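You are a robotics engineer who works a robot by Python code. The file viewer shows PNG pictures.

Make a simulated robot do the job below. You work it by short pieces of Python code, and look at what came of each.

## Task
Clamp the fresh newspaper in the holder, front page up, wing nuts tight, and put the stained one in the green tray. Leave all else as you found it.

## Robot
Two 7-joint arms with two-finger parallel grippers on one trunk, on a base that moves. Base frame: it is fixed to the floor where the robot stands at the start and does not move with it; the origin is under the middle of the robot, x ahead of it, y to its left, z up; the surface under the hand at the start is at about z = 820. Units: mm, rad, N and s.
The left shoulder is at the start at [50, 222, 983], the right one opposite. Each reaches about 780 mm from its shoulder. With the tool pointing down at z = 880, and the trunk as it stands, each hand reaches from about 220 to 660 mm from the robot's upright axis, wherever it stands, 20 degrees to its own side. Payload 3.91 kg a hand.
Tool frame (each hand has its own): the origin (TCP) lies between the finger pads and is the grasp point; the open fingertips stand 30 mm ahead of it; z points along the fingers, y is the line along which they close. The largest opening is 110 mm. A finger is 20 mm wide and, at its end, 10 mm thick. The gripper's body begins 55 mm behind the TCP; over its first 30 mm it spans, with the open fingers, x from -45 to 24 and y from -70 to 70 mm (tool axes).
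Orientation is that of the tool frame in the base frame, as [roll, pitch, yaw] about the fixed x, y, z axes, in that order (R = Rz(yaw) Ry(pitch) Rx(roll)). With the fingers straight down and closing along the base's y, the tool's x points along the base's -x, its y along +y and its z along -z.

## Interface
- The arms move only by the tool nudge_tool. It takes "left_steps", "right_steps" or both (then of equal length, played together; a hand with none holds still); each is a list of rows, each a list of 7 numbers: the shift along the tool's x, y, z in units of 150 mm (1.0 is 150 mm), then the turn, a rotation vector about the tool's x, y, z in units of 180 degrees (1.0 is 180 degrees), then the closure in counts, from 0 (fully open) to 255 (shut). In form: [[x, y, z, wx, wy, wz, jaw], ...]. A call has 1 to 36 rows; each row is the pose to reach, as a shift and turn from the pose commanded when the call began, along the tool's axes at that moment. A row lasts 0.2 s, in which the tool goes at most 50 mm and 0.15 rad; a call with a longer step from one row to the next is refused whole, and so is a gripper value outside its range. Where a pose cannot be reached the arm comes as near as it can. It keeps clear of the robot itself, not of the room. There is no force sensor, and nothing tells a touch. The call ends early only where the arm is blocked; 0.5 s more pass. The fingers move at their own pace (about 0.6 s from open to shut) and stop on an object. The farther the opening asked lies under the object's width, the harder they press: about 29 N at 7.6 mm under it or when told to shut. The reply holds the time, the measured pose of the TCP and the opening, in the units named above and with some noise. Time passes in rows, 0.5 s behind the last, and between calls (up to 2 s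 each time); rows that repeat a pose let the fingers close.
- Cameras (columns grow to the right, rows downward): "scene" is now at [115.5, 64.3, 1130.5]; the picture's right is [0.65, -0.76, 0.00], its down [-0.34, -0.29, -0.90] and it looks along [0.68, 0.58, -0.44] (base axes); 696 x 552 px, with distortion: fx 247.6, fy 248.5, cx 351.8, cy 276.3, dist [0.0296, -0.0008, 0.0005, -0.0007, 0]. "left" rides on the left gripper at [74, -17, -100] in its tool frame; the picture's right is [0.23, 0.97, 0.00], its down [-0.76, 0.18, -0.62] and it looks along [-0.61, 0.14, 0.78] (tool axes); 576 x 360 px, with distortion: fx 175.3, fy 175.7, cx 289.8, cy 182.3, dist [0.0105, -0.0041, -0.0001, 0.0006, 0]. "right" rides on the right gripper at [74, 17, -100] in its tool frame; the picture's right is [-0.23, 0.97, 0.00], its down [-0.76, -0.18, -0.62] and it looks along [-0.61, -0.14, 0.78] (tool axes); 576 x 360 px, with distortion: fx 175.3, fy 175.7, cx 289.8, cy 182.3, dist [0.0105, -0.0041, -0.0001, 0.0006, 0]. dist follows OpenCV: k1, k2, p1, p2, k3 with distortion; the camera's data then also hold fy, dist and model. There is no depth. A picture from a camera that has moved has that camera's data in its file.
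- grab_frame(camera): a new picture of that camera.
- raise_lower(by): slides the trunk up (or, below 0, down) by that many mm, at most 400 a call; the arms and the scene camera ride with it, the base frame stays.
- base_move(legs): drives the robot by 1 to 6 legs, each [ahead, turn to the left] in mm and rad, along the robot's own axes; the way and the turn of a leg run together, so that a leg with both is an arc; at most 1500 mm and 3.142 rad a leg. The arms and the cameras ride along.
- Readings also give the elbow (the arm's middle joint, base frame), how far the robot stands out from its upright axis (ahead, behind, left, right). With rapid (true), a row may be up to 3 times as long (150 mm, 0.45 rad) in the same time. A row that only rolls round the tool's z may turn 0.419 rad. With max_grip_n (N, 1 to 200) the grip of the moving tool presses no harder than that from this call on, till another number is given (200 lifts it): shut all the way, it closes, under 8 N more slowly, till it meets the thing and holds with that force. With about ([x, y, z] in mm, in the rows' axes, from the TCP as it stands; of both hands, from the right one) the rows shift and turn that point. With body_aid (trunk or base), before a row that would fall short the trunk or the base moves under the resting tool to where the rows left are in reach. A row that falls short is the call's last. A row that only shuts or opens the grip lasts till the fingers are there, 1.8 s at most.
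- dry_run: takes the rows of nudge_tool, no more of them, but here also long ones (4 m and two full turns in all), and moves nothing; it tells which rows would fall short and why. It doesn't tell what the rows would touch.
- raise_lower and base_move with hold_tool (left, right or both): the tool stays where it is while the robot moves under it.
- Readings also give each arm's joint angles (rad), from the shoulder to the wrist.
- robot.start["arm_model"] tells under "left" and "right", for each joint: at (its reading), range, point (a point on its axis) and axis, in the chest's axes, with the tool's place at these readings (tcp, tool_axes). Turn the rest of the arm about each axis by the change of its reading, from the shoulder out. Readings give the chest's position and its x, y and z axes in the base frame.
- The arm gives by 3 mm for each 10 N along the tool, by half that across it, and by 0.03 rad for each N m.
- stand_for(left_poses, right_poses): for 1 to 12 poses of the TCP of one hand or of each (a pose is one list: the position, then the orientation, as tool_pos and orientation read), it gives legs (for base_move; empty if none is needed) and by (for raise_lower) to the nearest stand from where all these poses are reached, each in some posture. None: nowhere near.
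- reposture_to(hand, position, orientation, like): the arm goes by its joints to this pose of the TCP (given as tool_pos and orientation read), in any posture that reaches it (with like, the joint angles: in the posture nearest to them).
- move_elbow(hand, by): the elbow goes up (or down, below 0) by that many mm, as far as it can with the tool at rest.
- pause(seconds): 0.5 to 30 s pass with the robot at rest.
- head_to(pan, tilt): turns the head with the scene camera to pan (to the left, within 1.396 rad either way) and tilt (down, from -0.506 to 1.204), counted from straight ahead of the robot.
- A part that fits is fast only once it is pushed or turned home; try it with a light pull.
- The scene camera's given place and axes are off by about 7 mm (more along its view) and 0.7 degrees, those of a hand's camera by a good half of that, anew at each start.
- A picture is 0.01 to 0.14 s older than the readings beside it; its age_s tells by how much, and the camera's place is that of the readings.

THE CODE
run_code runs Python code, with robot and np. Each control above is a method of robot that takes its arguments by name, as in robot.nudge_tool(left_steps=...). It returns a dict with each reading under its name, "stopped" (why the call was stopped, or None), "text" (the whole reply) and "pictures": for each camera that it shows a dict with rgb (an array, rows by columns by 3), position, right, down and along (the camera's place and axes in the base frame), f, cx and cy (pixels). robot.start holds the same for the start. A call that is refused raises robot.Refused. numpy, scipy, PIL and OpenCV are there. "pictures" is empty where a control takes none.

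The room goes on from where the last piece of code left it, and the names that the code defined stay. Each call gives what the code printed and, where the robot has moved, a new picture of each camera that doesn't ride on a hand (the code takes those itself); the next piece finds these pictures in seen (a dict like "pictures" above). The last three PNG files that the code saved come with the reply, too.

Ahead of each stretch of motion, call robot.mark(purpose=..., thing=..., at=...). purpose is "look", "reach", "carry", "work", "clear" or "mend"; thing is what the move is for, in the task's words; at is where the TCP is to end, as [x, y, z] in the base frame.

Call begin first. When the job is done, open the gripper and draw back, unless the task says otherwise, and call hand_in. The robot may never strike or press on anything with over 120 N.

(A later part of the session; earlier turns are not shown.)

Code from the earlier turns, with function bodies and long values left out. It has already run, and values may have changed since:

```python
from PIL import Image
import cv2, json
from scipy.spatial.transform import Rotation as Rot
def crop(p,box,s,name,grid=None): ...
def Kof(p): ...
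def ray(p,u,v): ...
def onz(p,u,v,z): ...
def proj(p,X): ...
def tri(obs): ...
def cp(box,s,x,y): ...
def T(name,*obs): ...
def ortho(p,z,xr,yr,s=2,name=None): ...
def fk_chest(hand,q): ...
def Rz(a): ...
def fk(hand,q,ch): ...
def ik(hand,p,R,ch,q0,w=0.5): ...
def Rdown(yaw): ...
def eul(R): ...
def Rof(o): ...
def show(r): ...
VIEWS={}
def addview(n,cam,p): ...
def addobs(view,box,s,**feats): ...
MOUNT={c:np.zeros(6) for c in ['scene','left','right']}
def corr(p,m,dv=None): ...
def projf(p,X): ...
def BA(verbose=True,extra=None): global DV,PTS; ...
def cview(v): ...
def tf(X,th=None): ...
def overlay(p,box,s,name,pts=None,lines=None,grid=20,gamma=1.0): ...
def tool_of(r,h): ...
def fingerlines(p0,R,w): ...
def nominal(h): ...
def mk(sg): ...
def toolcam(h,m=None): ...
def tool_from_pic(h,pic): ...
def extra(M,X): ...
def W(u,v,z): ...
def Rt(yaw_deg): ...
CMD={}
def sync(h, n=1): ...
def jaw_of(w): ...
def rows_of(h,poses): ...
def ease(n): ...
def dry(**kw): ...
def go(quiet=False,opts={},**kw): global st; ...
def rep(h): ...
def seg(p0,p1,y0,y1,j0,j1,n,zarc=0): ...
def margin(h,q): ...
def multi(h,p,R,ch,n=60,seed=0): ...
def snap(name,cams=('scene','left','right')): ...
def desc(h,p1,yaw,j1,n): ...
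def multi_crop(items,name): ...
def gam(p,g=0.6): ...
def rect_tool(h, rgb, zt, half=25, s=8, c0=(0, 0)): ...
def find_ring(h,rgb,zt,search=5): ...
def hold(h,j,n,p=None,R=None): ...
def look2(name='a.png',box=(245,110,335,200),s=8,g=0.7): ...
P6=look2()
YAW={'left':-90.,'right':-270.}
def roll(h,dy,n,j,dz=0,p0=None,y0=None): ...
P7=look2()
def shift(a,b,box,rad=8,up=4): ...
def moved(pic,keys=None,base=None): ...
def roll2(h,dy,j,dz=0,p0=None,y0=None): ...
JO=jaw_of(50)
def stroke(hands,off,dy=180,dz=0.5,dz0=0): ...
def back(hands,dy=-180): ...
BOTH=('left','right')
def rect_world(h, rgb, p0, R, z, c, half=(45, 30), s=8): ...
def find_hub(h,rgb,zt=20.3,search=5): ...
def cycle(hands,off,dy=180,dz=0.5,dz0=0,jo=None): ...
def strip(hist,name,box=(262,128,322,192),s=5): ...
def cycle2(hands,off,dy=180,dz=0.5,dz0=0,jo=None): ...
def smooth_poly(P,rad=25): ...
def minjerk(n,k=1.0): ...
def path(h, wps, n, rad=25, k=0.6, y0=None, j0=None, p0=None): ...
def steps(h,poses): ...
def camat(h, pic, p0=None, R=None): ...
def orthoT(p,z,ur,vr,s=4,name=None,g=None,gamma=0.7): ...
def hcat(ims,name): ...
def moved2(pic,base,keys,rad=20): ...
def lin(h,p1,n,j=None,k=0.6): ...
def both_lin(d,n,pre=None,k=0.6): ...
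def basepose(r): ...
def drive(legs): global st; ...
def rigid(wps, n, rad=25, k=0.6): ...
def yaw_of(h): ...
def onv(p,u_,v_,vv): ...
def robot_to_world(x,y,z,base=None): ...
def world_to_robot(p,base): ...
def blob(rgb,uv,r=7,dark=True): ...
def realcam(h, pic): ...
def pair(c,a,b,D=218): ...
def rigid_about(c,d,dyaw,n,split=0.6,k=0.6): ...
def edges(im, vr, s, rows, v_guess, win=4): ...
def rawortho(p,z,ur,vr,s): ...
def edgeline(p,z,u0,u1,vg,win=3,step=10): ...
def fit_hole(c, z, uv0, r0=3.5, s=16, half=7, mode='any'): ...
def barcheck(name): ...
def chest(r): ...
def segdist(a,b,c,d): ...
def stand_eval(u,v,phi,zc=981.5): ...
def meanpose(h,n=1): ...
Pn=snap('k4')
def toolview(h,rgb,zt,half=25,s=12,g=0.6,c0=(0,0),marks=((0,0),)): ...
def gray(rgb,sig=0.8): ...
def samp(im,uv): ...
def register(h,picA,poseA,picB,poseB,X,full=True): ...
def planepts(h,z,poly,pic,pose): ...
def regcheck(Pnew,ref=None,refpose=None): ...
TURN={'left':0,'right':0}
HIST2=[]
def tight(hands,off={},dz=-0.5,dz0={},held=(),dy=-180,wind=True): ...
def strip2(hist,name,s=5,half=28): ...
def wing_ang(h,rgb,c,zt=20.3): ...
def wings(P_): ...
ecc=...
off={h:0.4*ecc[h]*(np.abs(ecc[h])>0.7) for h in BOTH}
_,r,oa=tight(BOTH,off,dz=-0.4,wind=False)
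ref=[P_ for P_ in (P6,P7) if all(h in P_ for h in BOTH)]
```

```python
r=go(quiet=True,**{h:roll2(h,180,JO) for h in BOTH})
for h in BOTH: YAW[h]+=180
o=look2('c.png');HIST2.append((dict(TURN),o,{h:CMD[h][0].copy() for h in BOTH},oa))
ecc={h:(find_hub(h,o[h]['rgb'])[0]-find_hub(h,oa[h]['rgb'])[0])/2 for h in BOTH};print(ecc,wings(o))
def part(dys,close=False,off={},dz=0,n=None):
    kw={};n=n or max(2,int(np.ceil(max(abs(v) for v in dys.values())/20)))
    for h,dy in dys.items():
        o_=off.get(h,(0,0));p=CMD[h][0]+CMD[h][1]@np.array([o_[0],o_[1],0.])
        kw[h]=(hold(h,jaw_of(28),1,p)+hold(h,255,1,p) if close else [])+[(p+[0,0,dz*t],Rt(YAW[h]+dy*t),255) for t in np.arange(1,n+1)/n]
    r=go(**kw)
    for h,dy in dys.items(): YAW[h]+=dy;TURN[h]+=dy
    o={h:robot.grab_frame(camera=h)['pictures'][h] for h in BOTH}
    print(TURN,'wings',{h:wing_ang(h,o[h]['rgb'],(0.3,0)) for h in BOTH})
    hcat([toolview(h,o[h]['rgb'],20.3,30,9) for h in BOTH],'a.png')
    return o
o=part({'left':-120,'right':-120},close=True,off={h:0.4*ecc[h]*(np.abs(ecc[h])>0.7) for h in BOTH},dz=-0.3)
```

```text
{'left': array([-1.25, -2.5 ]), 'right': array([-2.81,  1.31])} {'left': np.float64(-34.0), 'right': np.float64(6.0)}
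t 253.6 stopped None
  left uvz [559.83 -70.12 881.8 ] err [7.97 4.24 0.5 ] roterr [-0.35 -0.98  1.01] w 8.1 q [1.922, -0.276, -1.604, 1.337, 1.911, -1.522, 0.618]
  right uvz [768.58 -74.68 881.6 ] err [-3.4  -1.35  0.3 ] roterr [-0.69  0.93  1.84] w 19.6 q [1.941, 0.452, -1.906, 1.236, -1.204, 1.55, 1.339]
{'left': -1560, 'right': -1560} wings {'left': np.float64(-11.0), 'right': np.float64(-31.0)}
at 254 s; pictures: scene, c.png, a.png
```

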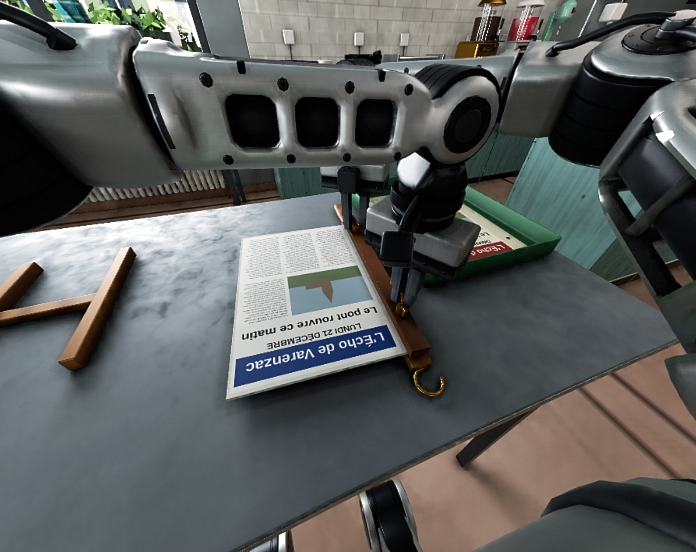

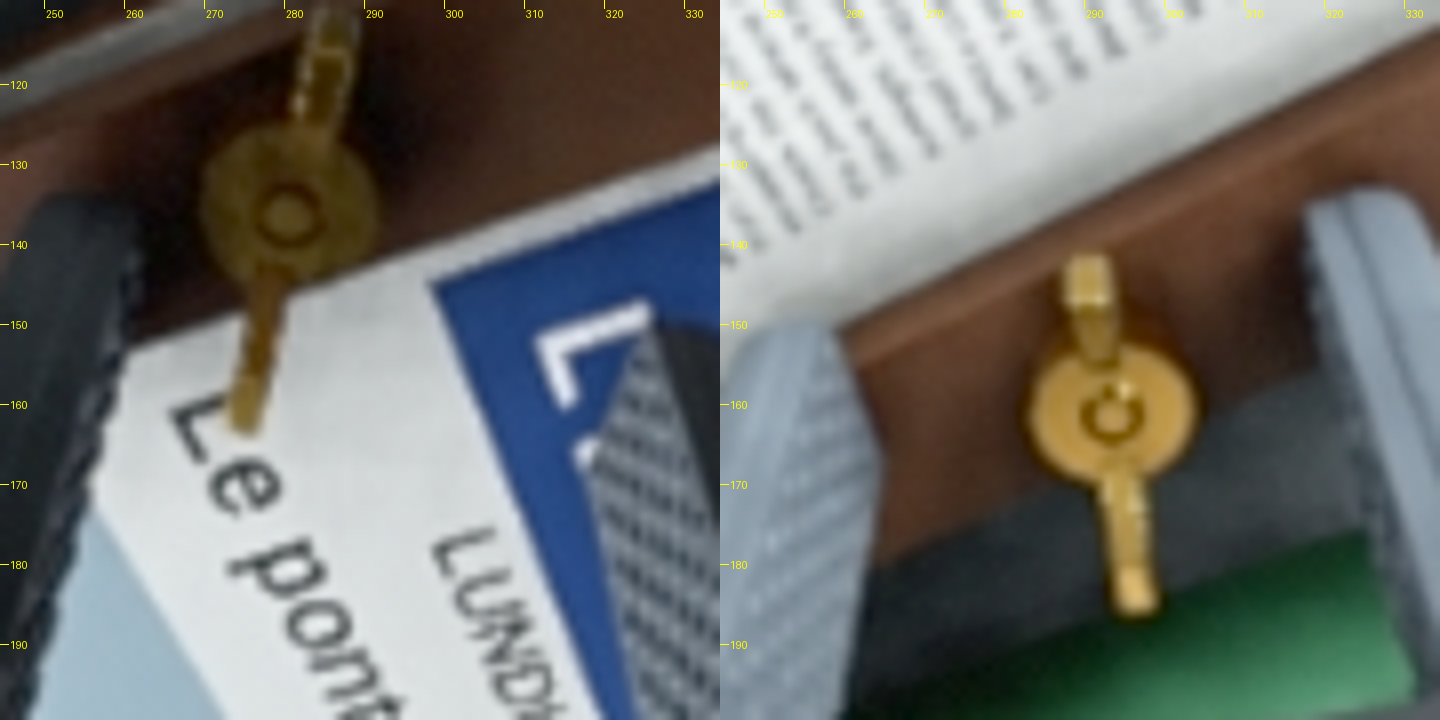

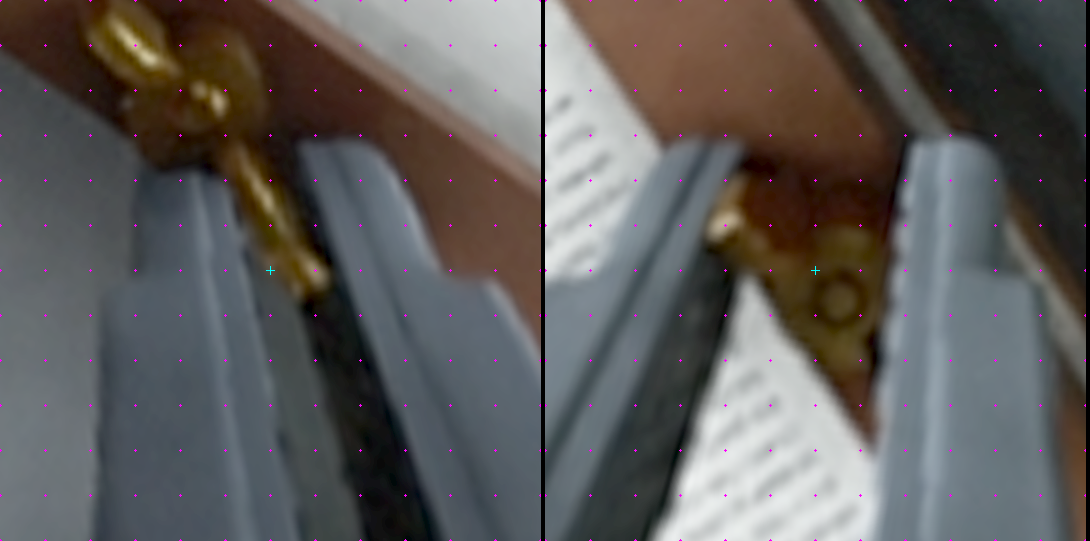

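```python
Px=snap('k12')
oB=HIST2[-1][1]
for h in BOTH: print(h,'pose at B',tf(tool_from_pic(h,oB[h])[0]),np.degrees(tf(Rot.from_matrix(tool_from_pic(h,oB[h])[1]@Rt(60 if h=='left' else -100).T).as_rotvec())),'cmd',tf(HIST2[-1][2][h]),'age',oB[h].get('age_s'))
print(r['text'])
Image.fromarray(np.vstack([np.hstack([gam(P_[h],0.7)['rgb'] for h in BOTH]) for P_ in (HIST2[-2][1],oB,Px)])).save('a.png')
cs=corr(Px['scene'],MOUNT['scene'])
hcat([orthoT(corr(Pn['scene'],MOUNT['scene']),835.5,(440,900),(-200,160),2),orthoT(cs,835.5,(440,900),(-200,160),2)],'b.png')
```

```text
left pose at B [551.39 -72.19 881.25] [-0.22 -0.32  0.24] cmd [550.74 -74.29 881.6 ] age 0.126
right pose at B [770.71 -71.62 881.52] [ 0.05 -0.23  0.08] cmd [771.66 -72.14 881.6 ] age 0.104
time: 250.8
left_tool_pos: [554.2, 37.7, 882.4]
left_orientation: [-3.134, 0.002, -1.889]
left_gripper_width: 49.7
left_joint angles: [2.135, -0.316, -1.801, 1.339, 2.197, -1.337, 2.615]
left_elbow: [478.0, 313.6, 1126.2]
right_tool_pos: [769.9, 82.6, 881.7]
right_orientation: [3.137, -0.001, 1.597]
right_gripper_width: 49.6
right_joint angles: [1.857, 0.473, -1.756, 1.237, -1.316, 1.602, -0.702]
right_elbow: [575.2, -130.8, 1055.0]
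left joints allow a turn about the tool's z of: [5.76, -0.349]
right joints allow a turn about the tool's z of: [3.84, -2.269]
trunk travel left (down, up): [-225.0, 258.0]
robot x, y, heading: [213.1, 159.6, 0.153]
stands out: [597.0, 293.0, 293.0, 408.0]
chest position: [213.3, 157.9, 982.1]
chest axes: [[0.9884, 0.1522, 0.0002], [-0.1522, 0.9884, -0.0002], [-0.0002, 0.0001, 1.0]]
head pan, tilt: [-0.302, 0.719]
at 254 s; pictures: a.png, b.png
```

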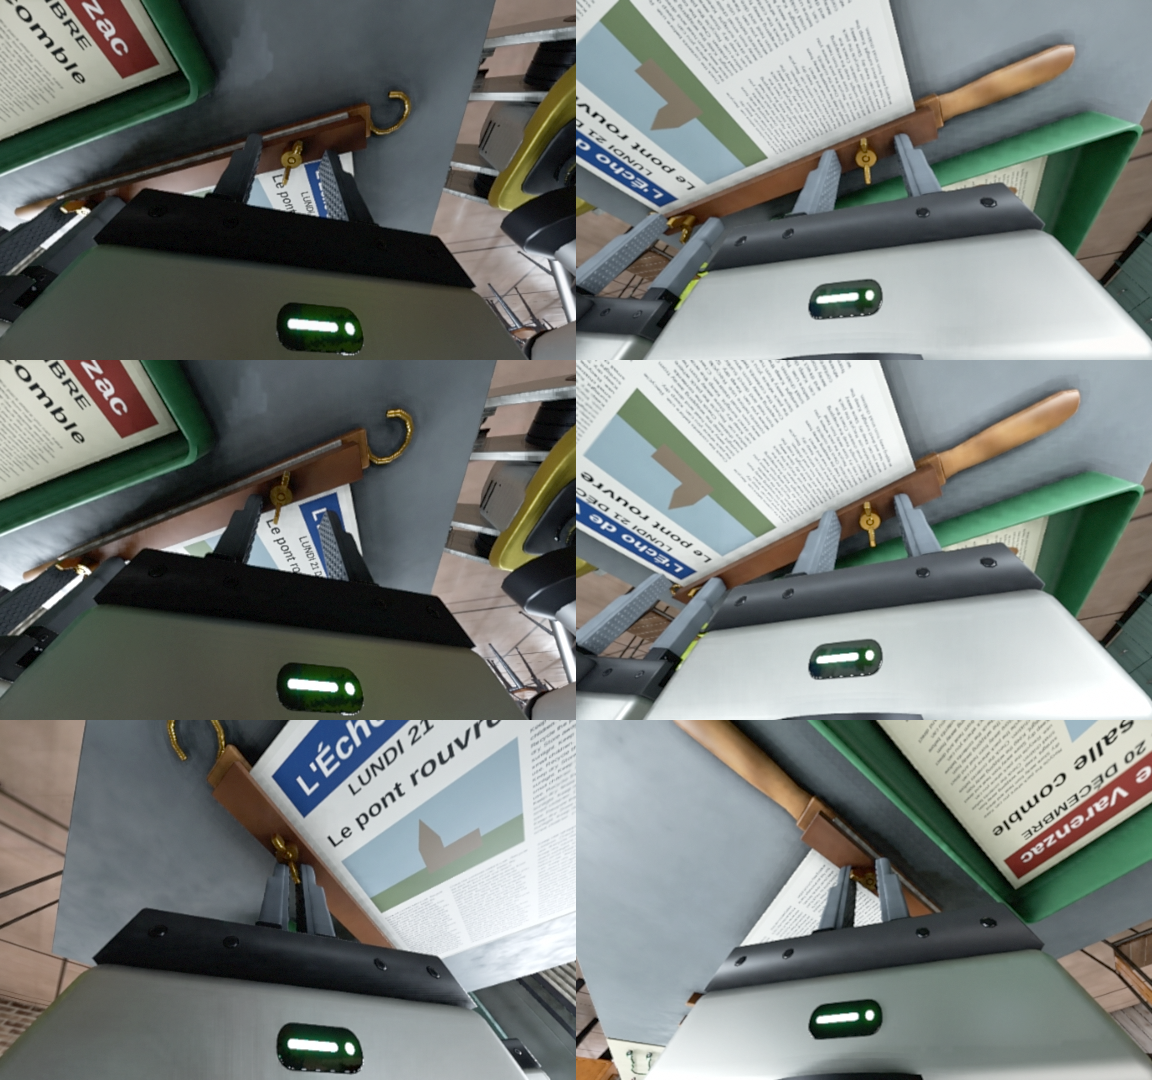

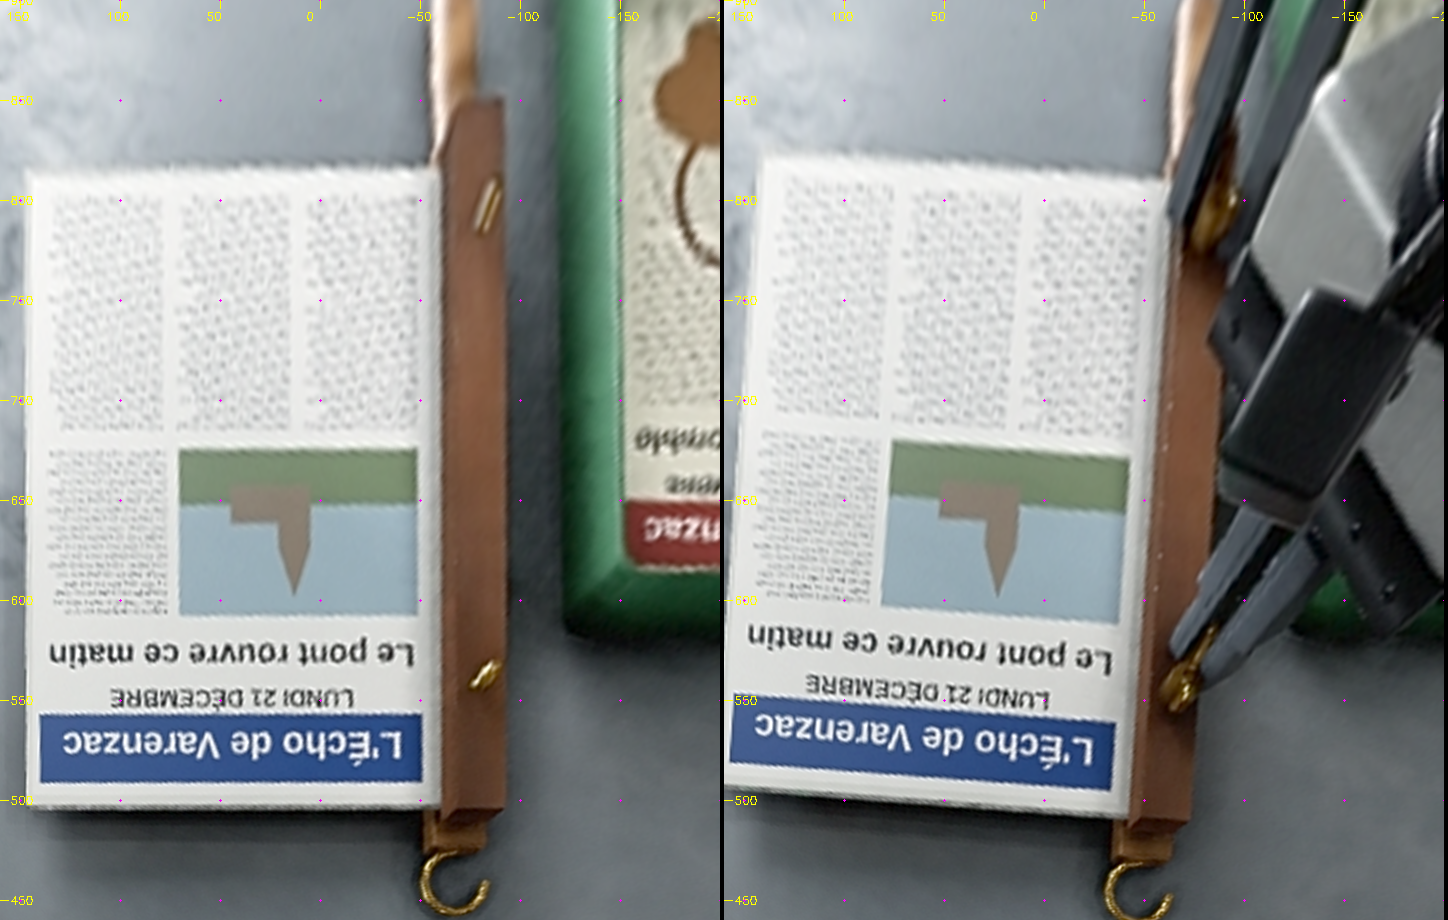

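```python
robot.mark(purpose='mend',thing='wing nuts',at=[float(x) for x in W(546,-58,884.5)])
pl=CMD['left'][0]+W(9.5,3.5,0);pr=CMD['right'][0]+W(-1,0,0)
up=np.array([0,0,3.2])
Lp=[(CMD['left'][0]+W(9.5,3.5,0)*0.5,Rt(YAW['left']+0.5),255),(pl,Rt(YAW['left']+1),255),(pl,Rt(YAW['left']+1),255),(pl+up*0.3,Rt(YAW['left']+1),JO),(pl+up,Rt(YAW['left']+1),JO),(pl+up,Rt(YAW['left']+1),JO)]
Rp=[(CMD['right'][0],Rt(YAW['right']+1),255),(pr,Rt(YAW['right']+2),255),(pr,Rt(YAW['right']+2),255),(pr+up*0.3,Rt(YAW['right']+2),JO),(pr+up,Rt(YAW['right']+2),JO),(pr+up,Rt(YAW['right']+2),JO)]
go(left=Lp,right=Rp);YAW['left']+=1;YAW['right']+=2
Py=snap('k13')
hcat([toolview(h,Py[h]['rgb'],23.5,40,7) for h in BOTH],'a.png')
cams={h:realcam(h,Py[h]) for h in BOTH}
hcat([orthoT(cams['left'],861,(510,580),(-95,-25),9),orthoT(cams['right'],861,(730,800),(-110,-40),9)],'b.png')
```

```text
t 254.9 stopped None
  left uvz [562.68 -68.15 885.1 ] err [1.32 2.72 0.6 ] roterr [-0.42 -0.3   0.12] w 49.8 q [1.918, -0.271, -1.599, 1.323, 1.918, -1.532, 0.606]
  right uvz [771.22 -72.77 883.3 ] err [ 0.23  0.57 -1.2 ] roterr [-0.37 -0.14  0.01] w 50.3 q [1.941, 0.452, -1.901, 1.236, -1.211, 1.536, 1.337]
at 255 s; pictures: scene, a.png, b.png
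```

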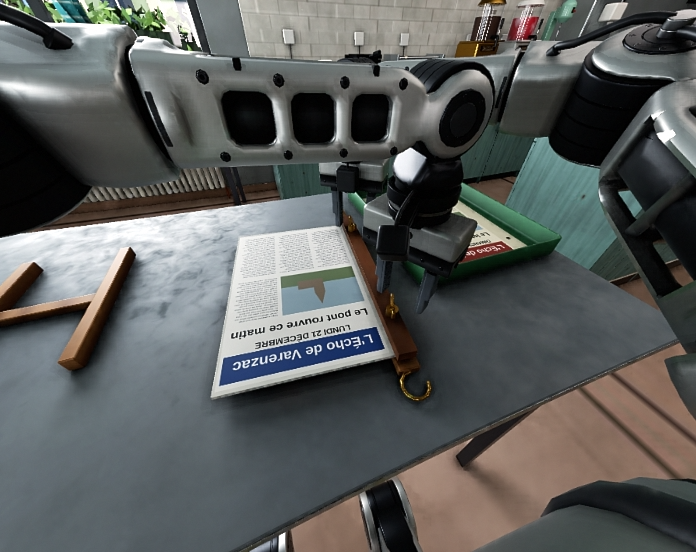

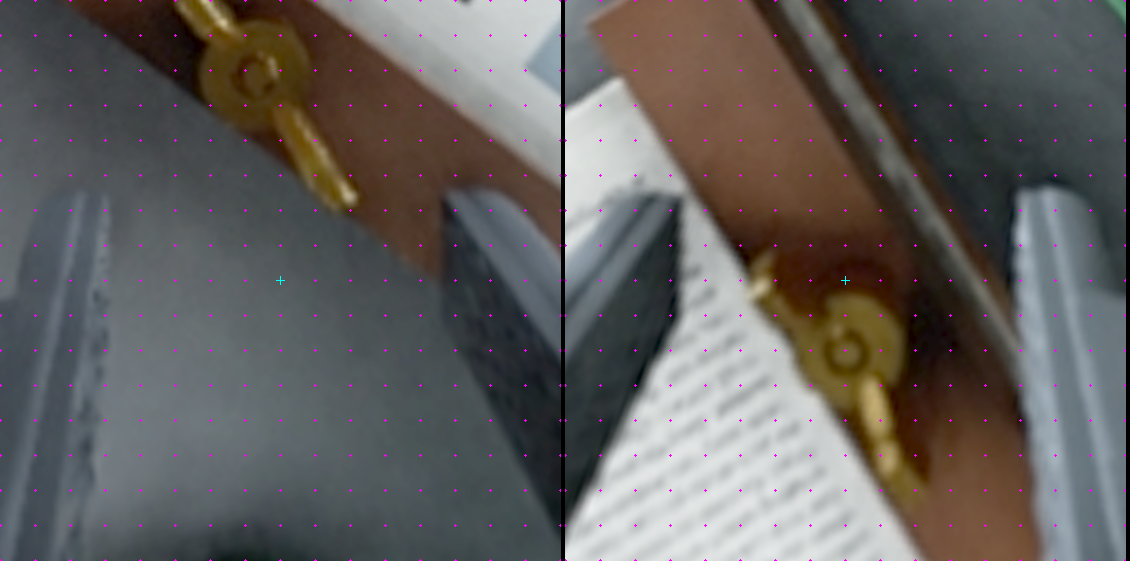

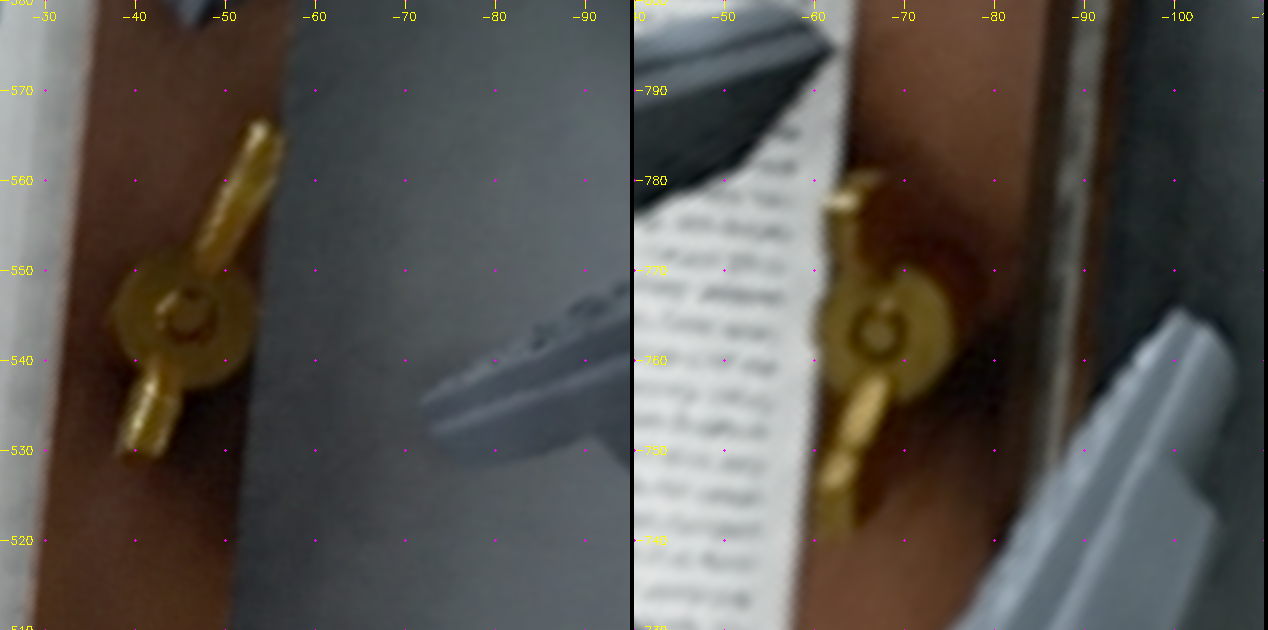

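```python
print(wing_ang('left',Py['left']['rgb'],(29.5,-3.5),23.5),wing_ang('right',Py['right']['rgb'],(-10.3,0.3),23.5))
J40=jaw_of(42)
Lp=path('left',[(W(543.8,-47.6,884.3),-21,J40)],6);Rp=path('right',[(W(763.3,-67.4,884.5),-186,J40)],6)
print(steps('left',Lp),steps('right',Rp))
if max(steps('left',Lp)[1],steps('right',Rp)[1])>0.149:
    Lp=path('left',[(W(543.8,-47.6,884.3),-21,J40)],7,k=0.4);Rp=path('right',[(W(763.3,-67.4,884.5),-186,J40)],7,k=0.4)
    print(steps('left',Lp),steps('right',Rp))
go(left=Lp,right=Rp);YAW['left']=-21;YAW['right']=-186
Pz=snap('k14')
for h in BOTH:
    c=find_hub(h,Pz[h]['rgb'],23.2);print(h,c,find_ring(h,Pz[h]['rgb'],23.2),wing_ang(h,Pz[h]['rgb'],c[0],23.2),tf(tool_from_pic(h,Pz[h])[0]))
hcat([toolview(h,Pz[h]['rgb'],23.2,30,9) for h in BOTH],'a.png')
Image.fromarray(np.hstack([gam(Pz[h],0.7)['rgb'] for h in BOTH])).save('b.png')
```

```text
-37.0 -35.0
(np.float64(7.9), 0.18) (np.float64(2.6), 0.152)
(np.float64(6.6), 0.15) (np.float64(2.2), 0.127)
t 256.8 stopped None
  left uvz [544.42 -46.49 884.4 ] err [0.62 1.11 0.1 ] roterr [-0.07 -0.28  0.17] w 42.1 q [1.988, -0.197, -1.639, 1.482, 1.99, -1.463, 1.325]
  right uvz [761.79 -68.41 883.1 ] err [-1.51 -1.01 -1.4 ] roterr [-0.24 -0.32 -0.19] w 41.6 q [1.92, 0.475, -1.843, 1.288, -1.253, 1.555, 0.827]
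left (array([1.38, 0.38]), np.float64(0.089)) (array([1.  , 0.25]), np.float64(0.37)) 1.0 [544.41 -45.13 885.95]
right (array([-0.12, -1.12]), np.float64(0.068)) (array([-0.88, -0.88]), np.float64(0.36)) -6.0 [761.51 -66.11 883.45]
at 257 s; pictures: scene, a.png, b.png
```

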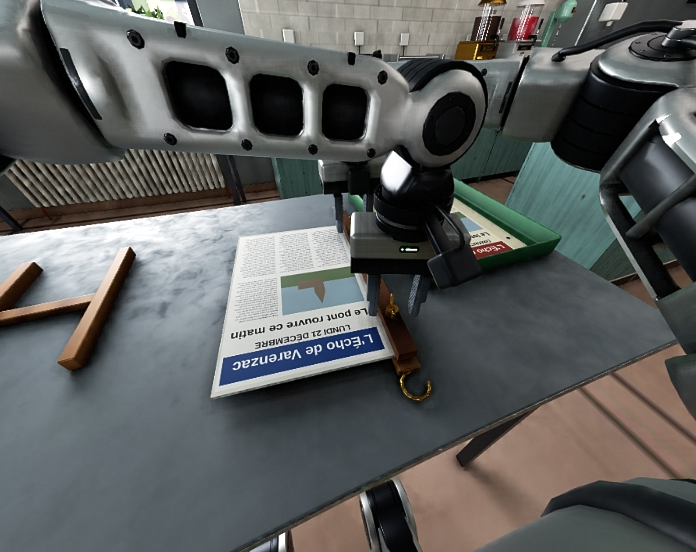

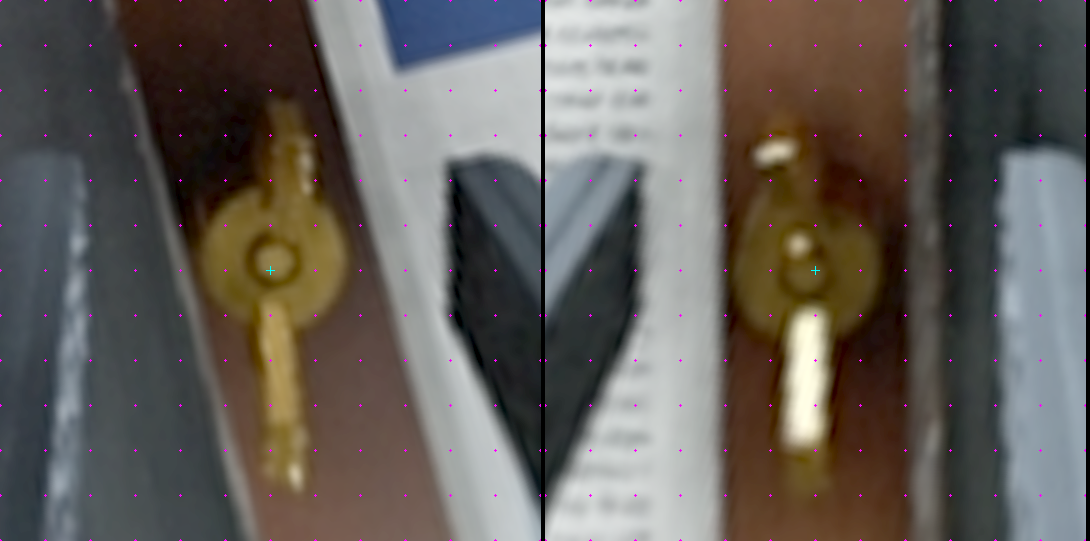

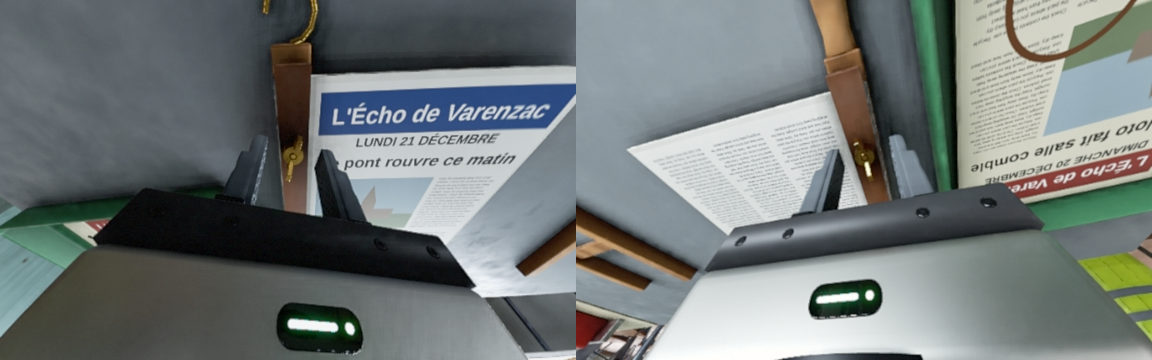

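```python
robot.mark(purpose='work',thing='wing nuts',at=[float(x) for x in CMD['left'][0]])
o=part({'left':-36,'right':-26},close=True,off={'left':(0.5,0.2),'right':(0,-0.6)},n=4)
Image.fromarray(np.hstack([gam(o[h],0.7)['rgb'] for h in BOTH])).save('b.png')
```

```text
t 259.0 stopped None
  left uvz [544.54 -43.35 885.2 ] err [1.14 3.89 0.9 ] roterr [ 0.16 -0.14  1.5 ] w 14.9 q [1.922, -0.19, -1.585, 1.489, 1.92, -1.524, 0.749]
  right uvz [761.38 -69.96 882.5 ] err [-1.98 -3.15 -2.  ] roterr [-0.45 -0.12  0.66] w 14.5 q [1.934, 0.471, -1.874, 1.283, -1.234, 1.543, 1.26]
{'left': -1596, 'right': -1586} wings {'left': np.float64(-31.0), 'right': np.float64(-23.0)}
at 259 s; pictures: scene, a.png, b.png
```

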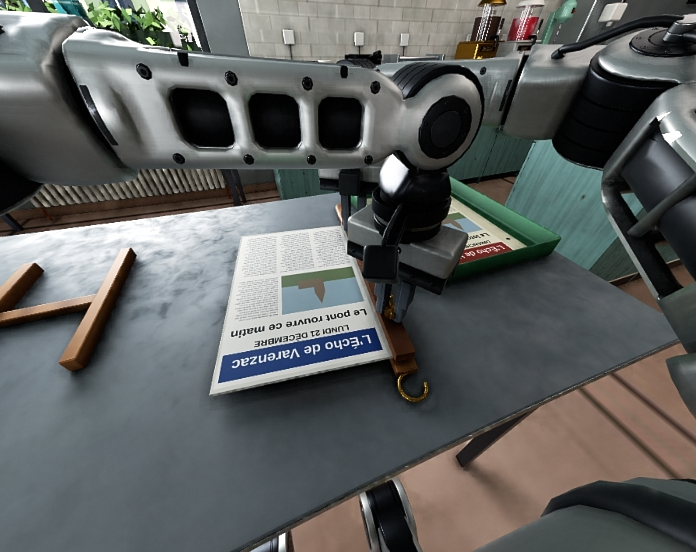

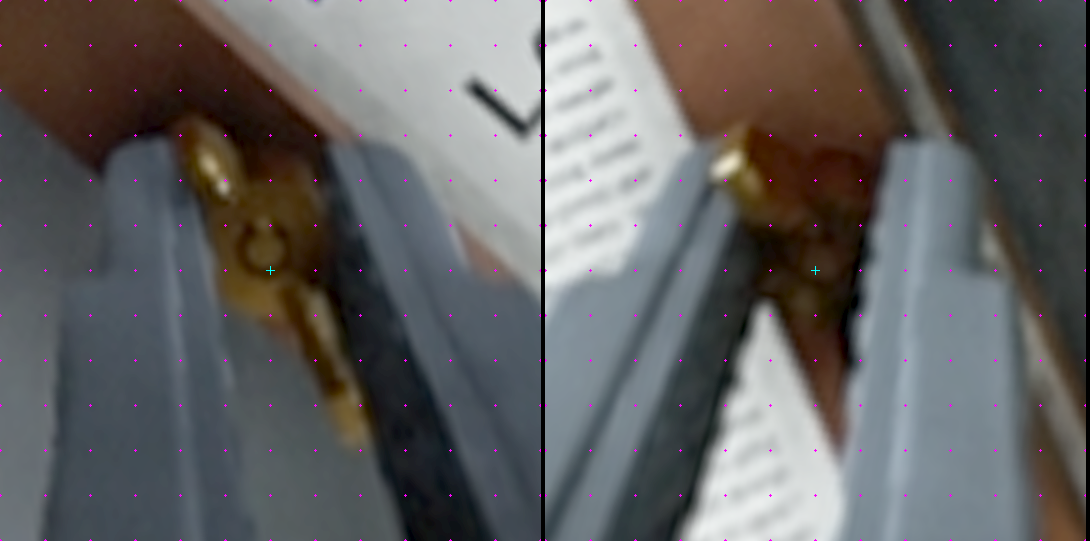

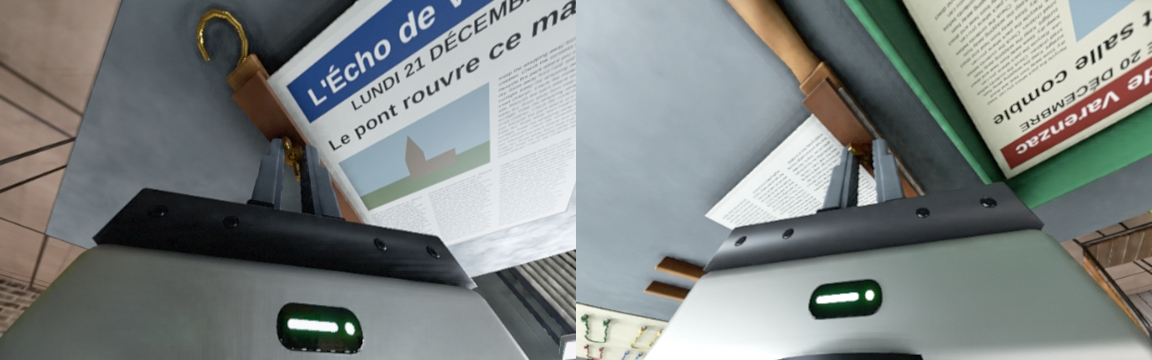

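```python
aL,aR=W(544.5,-43.8,0),W(761.6,-69.3,0);cen=(aL+aR)/2;cen1=W(660.6,-85,0);ang=7.4
kw={'left':[],'right':[]};dyaw={'left':6.4,'right':3.0}
for t in minjerk(7,0.6):
    for h in BOTH:
        p=CMD[h][0];q_=cen+(cen1-cen)*t+Rz(np.radians(ang*t))@(p*[1,1,0]-cen);q_[2]=p[2]
        kw[h].append((q_,Rt(YAW[h]+dyaw[h]*t),255))
print({h:(tf(kw[h][-1][0]),steps(h,kw[h])) for h in BOTH})
d=dry(**kw)
if 'every row' in d['text']:
    robot.mark(purpose='carry',thing='holder',at=[float(x) for x in kw['left'][-1][0]])
    go(**kw)
    for h in BOTH: YAW[h]+=dyaw[h]
    Pa=snap('k15')
    print({h:wing_ang(h,Pa[h]['rgb'],(0.3,0),23) for h in BOTH})
    hcat([toolview(h,Pa[h]['rgb'],23,30,9) for h in BOTH],'a.png')
    Image.fromarray(np.hstack([gam(Pa[h],0.7)['rgb'] for h in BOTH])).save('b.png')
```

```text
{'left': (array([550.67, -89.88, 884.3 ]), (np.float64(10.6), 0.027)), 'right': (array([771.31, -80.96, 884.5 ]), (np.float64(4.0), 0.013))}
every row is in reach
t 260.7 stopped None
  left uvz [553.   -85.67 886.  ] err [2.33 4.21 1.7 ] roterr [0.11 0.05 1.23] w 15.1 q [1.925, -0.337, -1.6, 1.262, 1.934, -1.536, 0.775]
  right uvz [771.85 -84.22 882.8 ] err [ 0.54 -3.26 -1.7 ] roterr [-0.37 -0.26  1.33] w 14.9 q [1.92, 0.48, -1.869, 1.236, -1.244, 1.553, 1.141]
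{'left': np.float64(-29.0), 'right': np.float64(-29.0)}
at 261 s; pictures: scene, a.png, b.png
```

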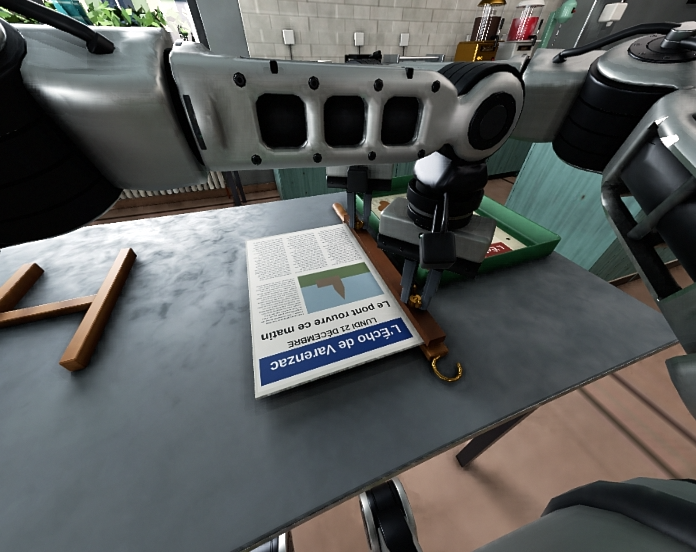

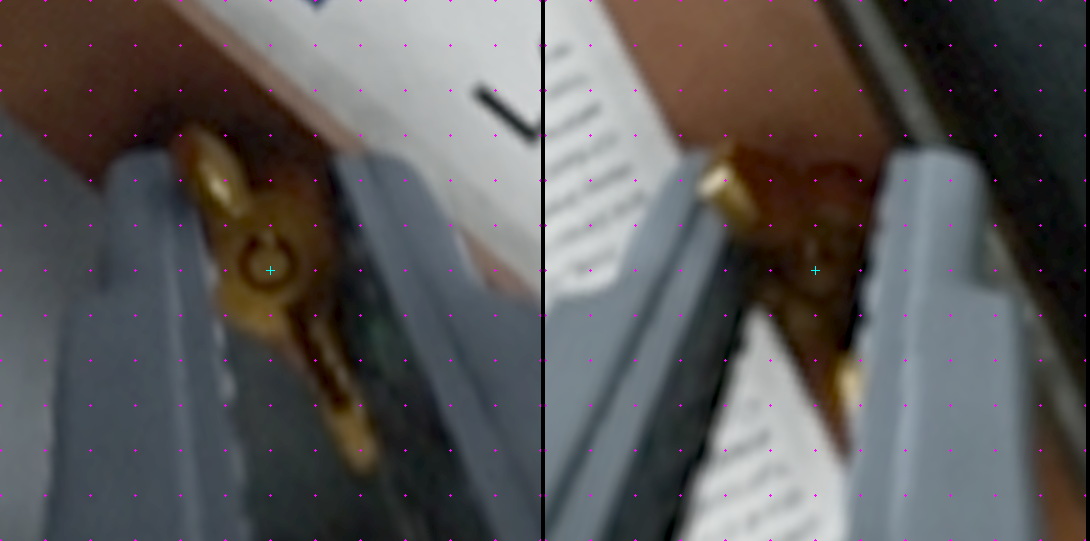

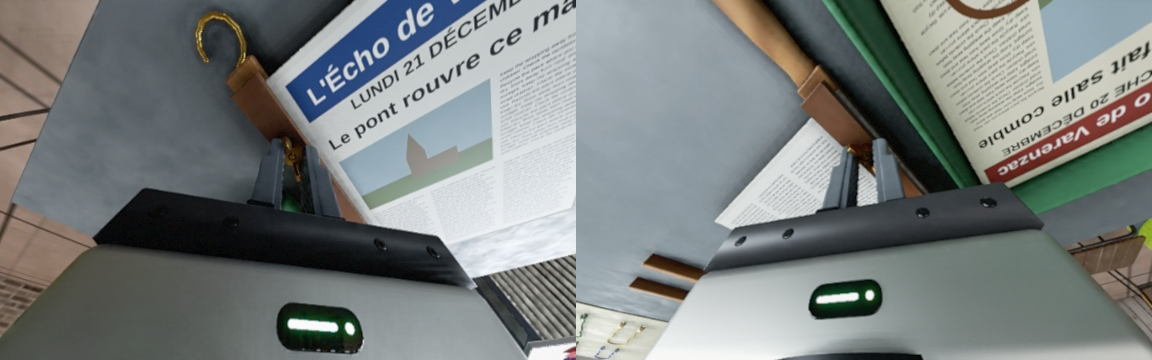

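```python
J40=jaw_of(40);kw={}
for h,dv in (('left',1.2),('right',-1.2)):
    p=CMD[h][0]+W(0,dv,0);R=Rt(YAW[h]+1.0)
    kw[h]=[(p,R,255),(p+[0,0,0.5],R,J40),(p+[0,0,1.5],R,J40),(p+[0,0,4],R,J40)]+[(p+[0,0,z],R,J40) for z in (12,24,35,40)]
robot.mark(purpose='clear',thing='wing nuts',at=[float(x) for x in kw['left'][-1][0]])
go(**kw)
for h in BOTH: YAW[h]+=1
Pb=snap('k16')
hcat([toolview(h,Pb[h]['rgb'],CMD[h][0][2]-861,30,10) for h in BOTH],'a.png')
Image.fromarray(np.hstack([gam(Pb[h],0.7)['rgb'] for h in BOTH])).save('b.png')
crop(gam(Pb['scene'],0.7),(320,190,480,400),6,'c.png',10)
```

```text
t 262.8 stopped None
  left uvz [551.74 -86.85 924.5 ] err [1.08 1.84 0.2 ] roterr [-0.2  -0.12  0.06] w 40.3 q [2.002, -0.339, -1.543, 1.208, 1.991, -1.599, 0.745]
  right uvz [770.64 -82.65 924.1 ] err [-0.67 -0.49 -0.4 ] roterr [-0.45 -0.28 -0.02] w 40.2 q [1.981, 0.454, -1.84, 1.178, -1.211, 1.641, 1.127]
at 263 s; pictures: scene, a.png, b.png, c.png
```

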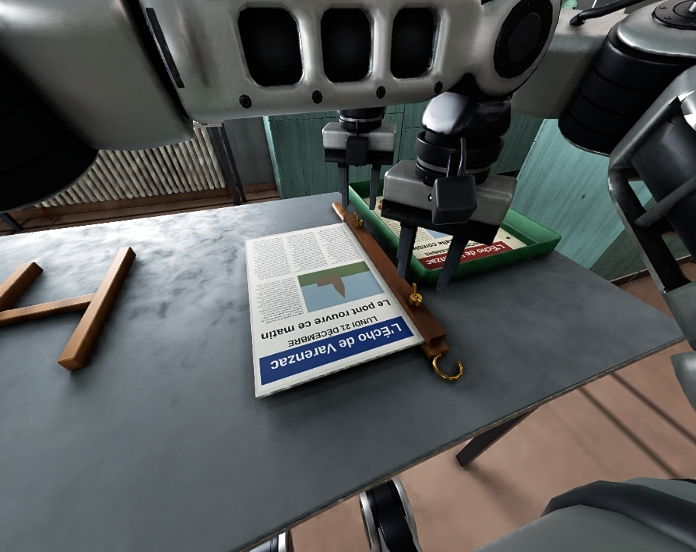

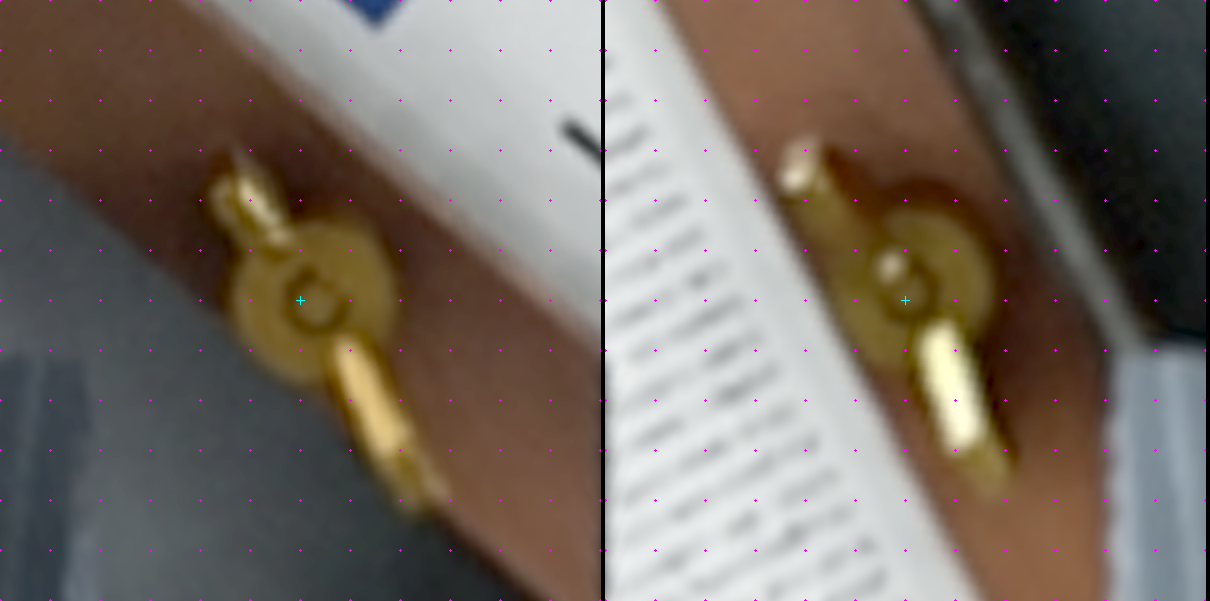

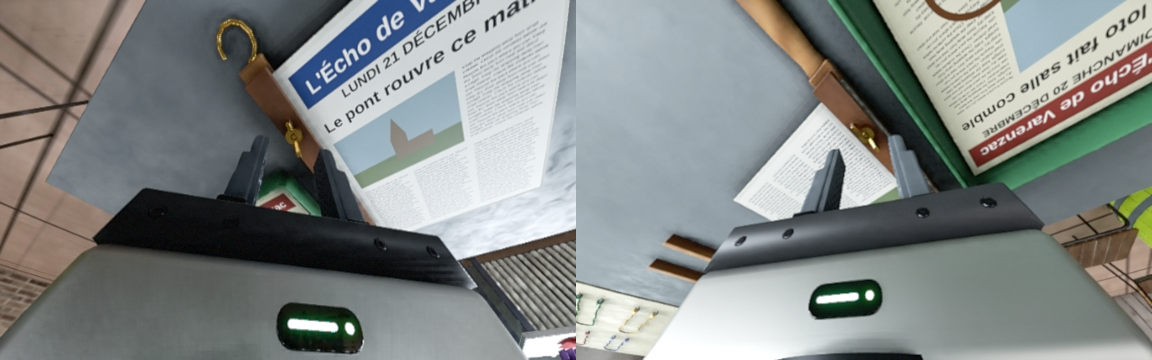

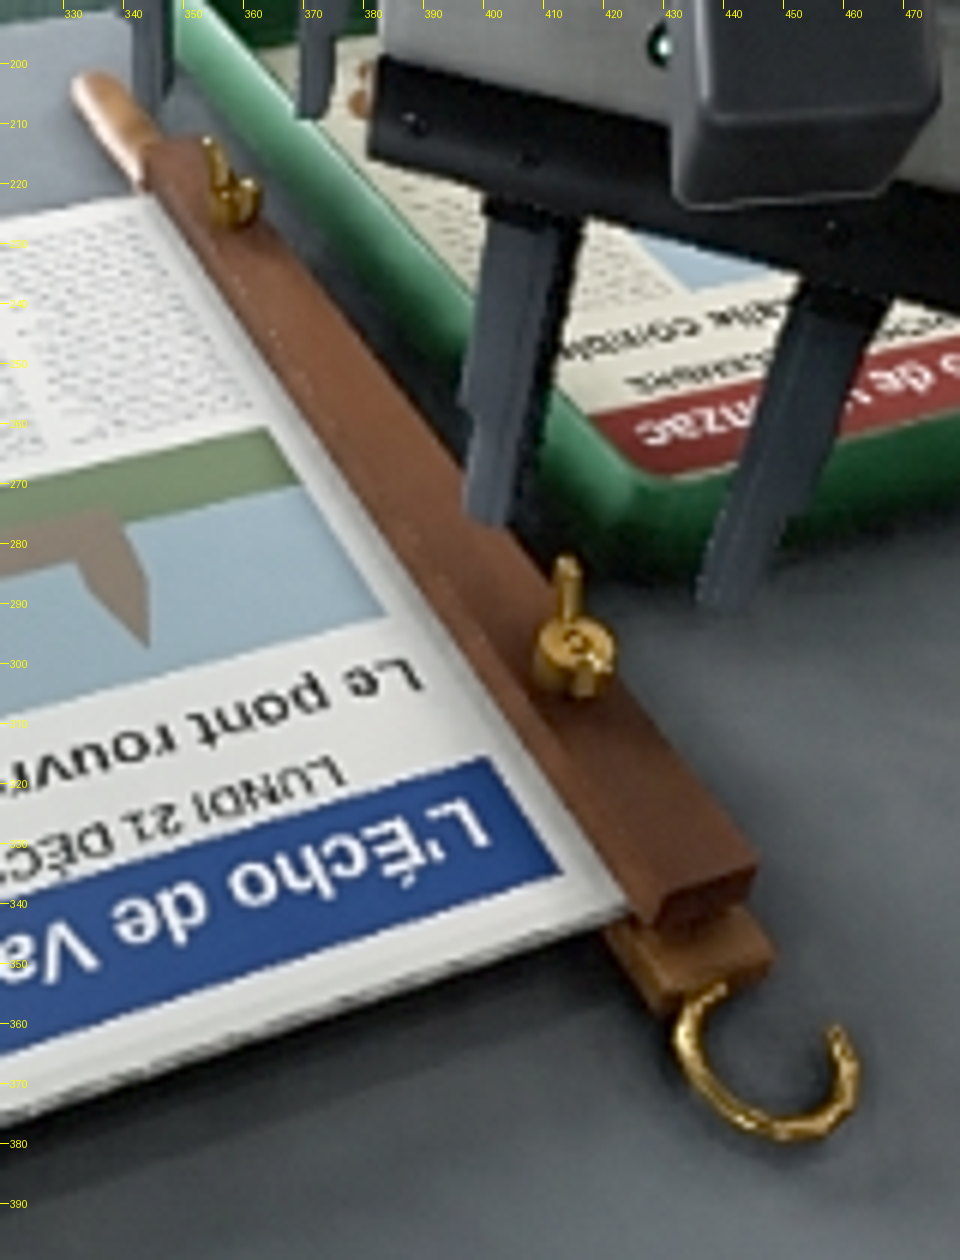

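```python
Lp=path('left',[(CMD['left'][0]+W(-3,25,45),YAW['left'],100),(W(520,240,1000),-30,0)],13,rad=[30])
Rp=path('right',[(CMD['right'][0]+W(-12,-25,45),YAW['right'],100),(W(560,-300,1000),-215,0)],13,rad=[30])
print(steps('left',Lp),steps('right',Rp))
d=dry(left=Lp,right=Rp)
if 'every row' in d['text']:
    robot.mark(purpose='clear',thing='holder',at=[float(x) for x in Lp[-1][0]])
    go(left=Lp,right=Rp);YAW['left']=-30;YAW['right']=-215
    Pf=snap('k17')
    cs=corr(Pf['scene'],MOUNT['scene']);c1=corr(VIEWS['S1'][1],MOUNT['scene'])
    hcat([orthoT(c,830,(400,1000),(-420,560),0.9) for c in (c1,cs)],'a.png')
    crop(gam(Pf['scene'],0.7),(230,160,580,420),4,'b.png',20)
    Image.fromarray(np.hstack([gam(Pf[h],0.7)['rgb'] for h in BOTH])).save('c.png')
```

```text
(np.float64(45.1), 0.052) (np.float64(41.8), 0.019)
every row is in reach
t 265.8 stopped None
  left uvz [520.3  242.77 998.6 ] err [ 0.3   2.77 -1.4 ] roterr [-0.21 -0.07 -0.06] w 109.8 q [2.142, 0.785, -1.37, 2.15, 2.257, -1.813, 1.021]
  right uvz [ 559.51 -299.22  998.7 ] err [-0.49  0.78 -1.3 ] roterr [-0.09 -0.29  0.28] w 110.2 q [2.606, 1.309, -2.059, 1.799, -1.203, 2.012, 1.068]
at 266 s; pictures: scene, a.png, b.png, c.png
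```

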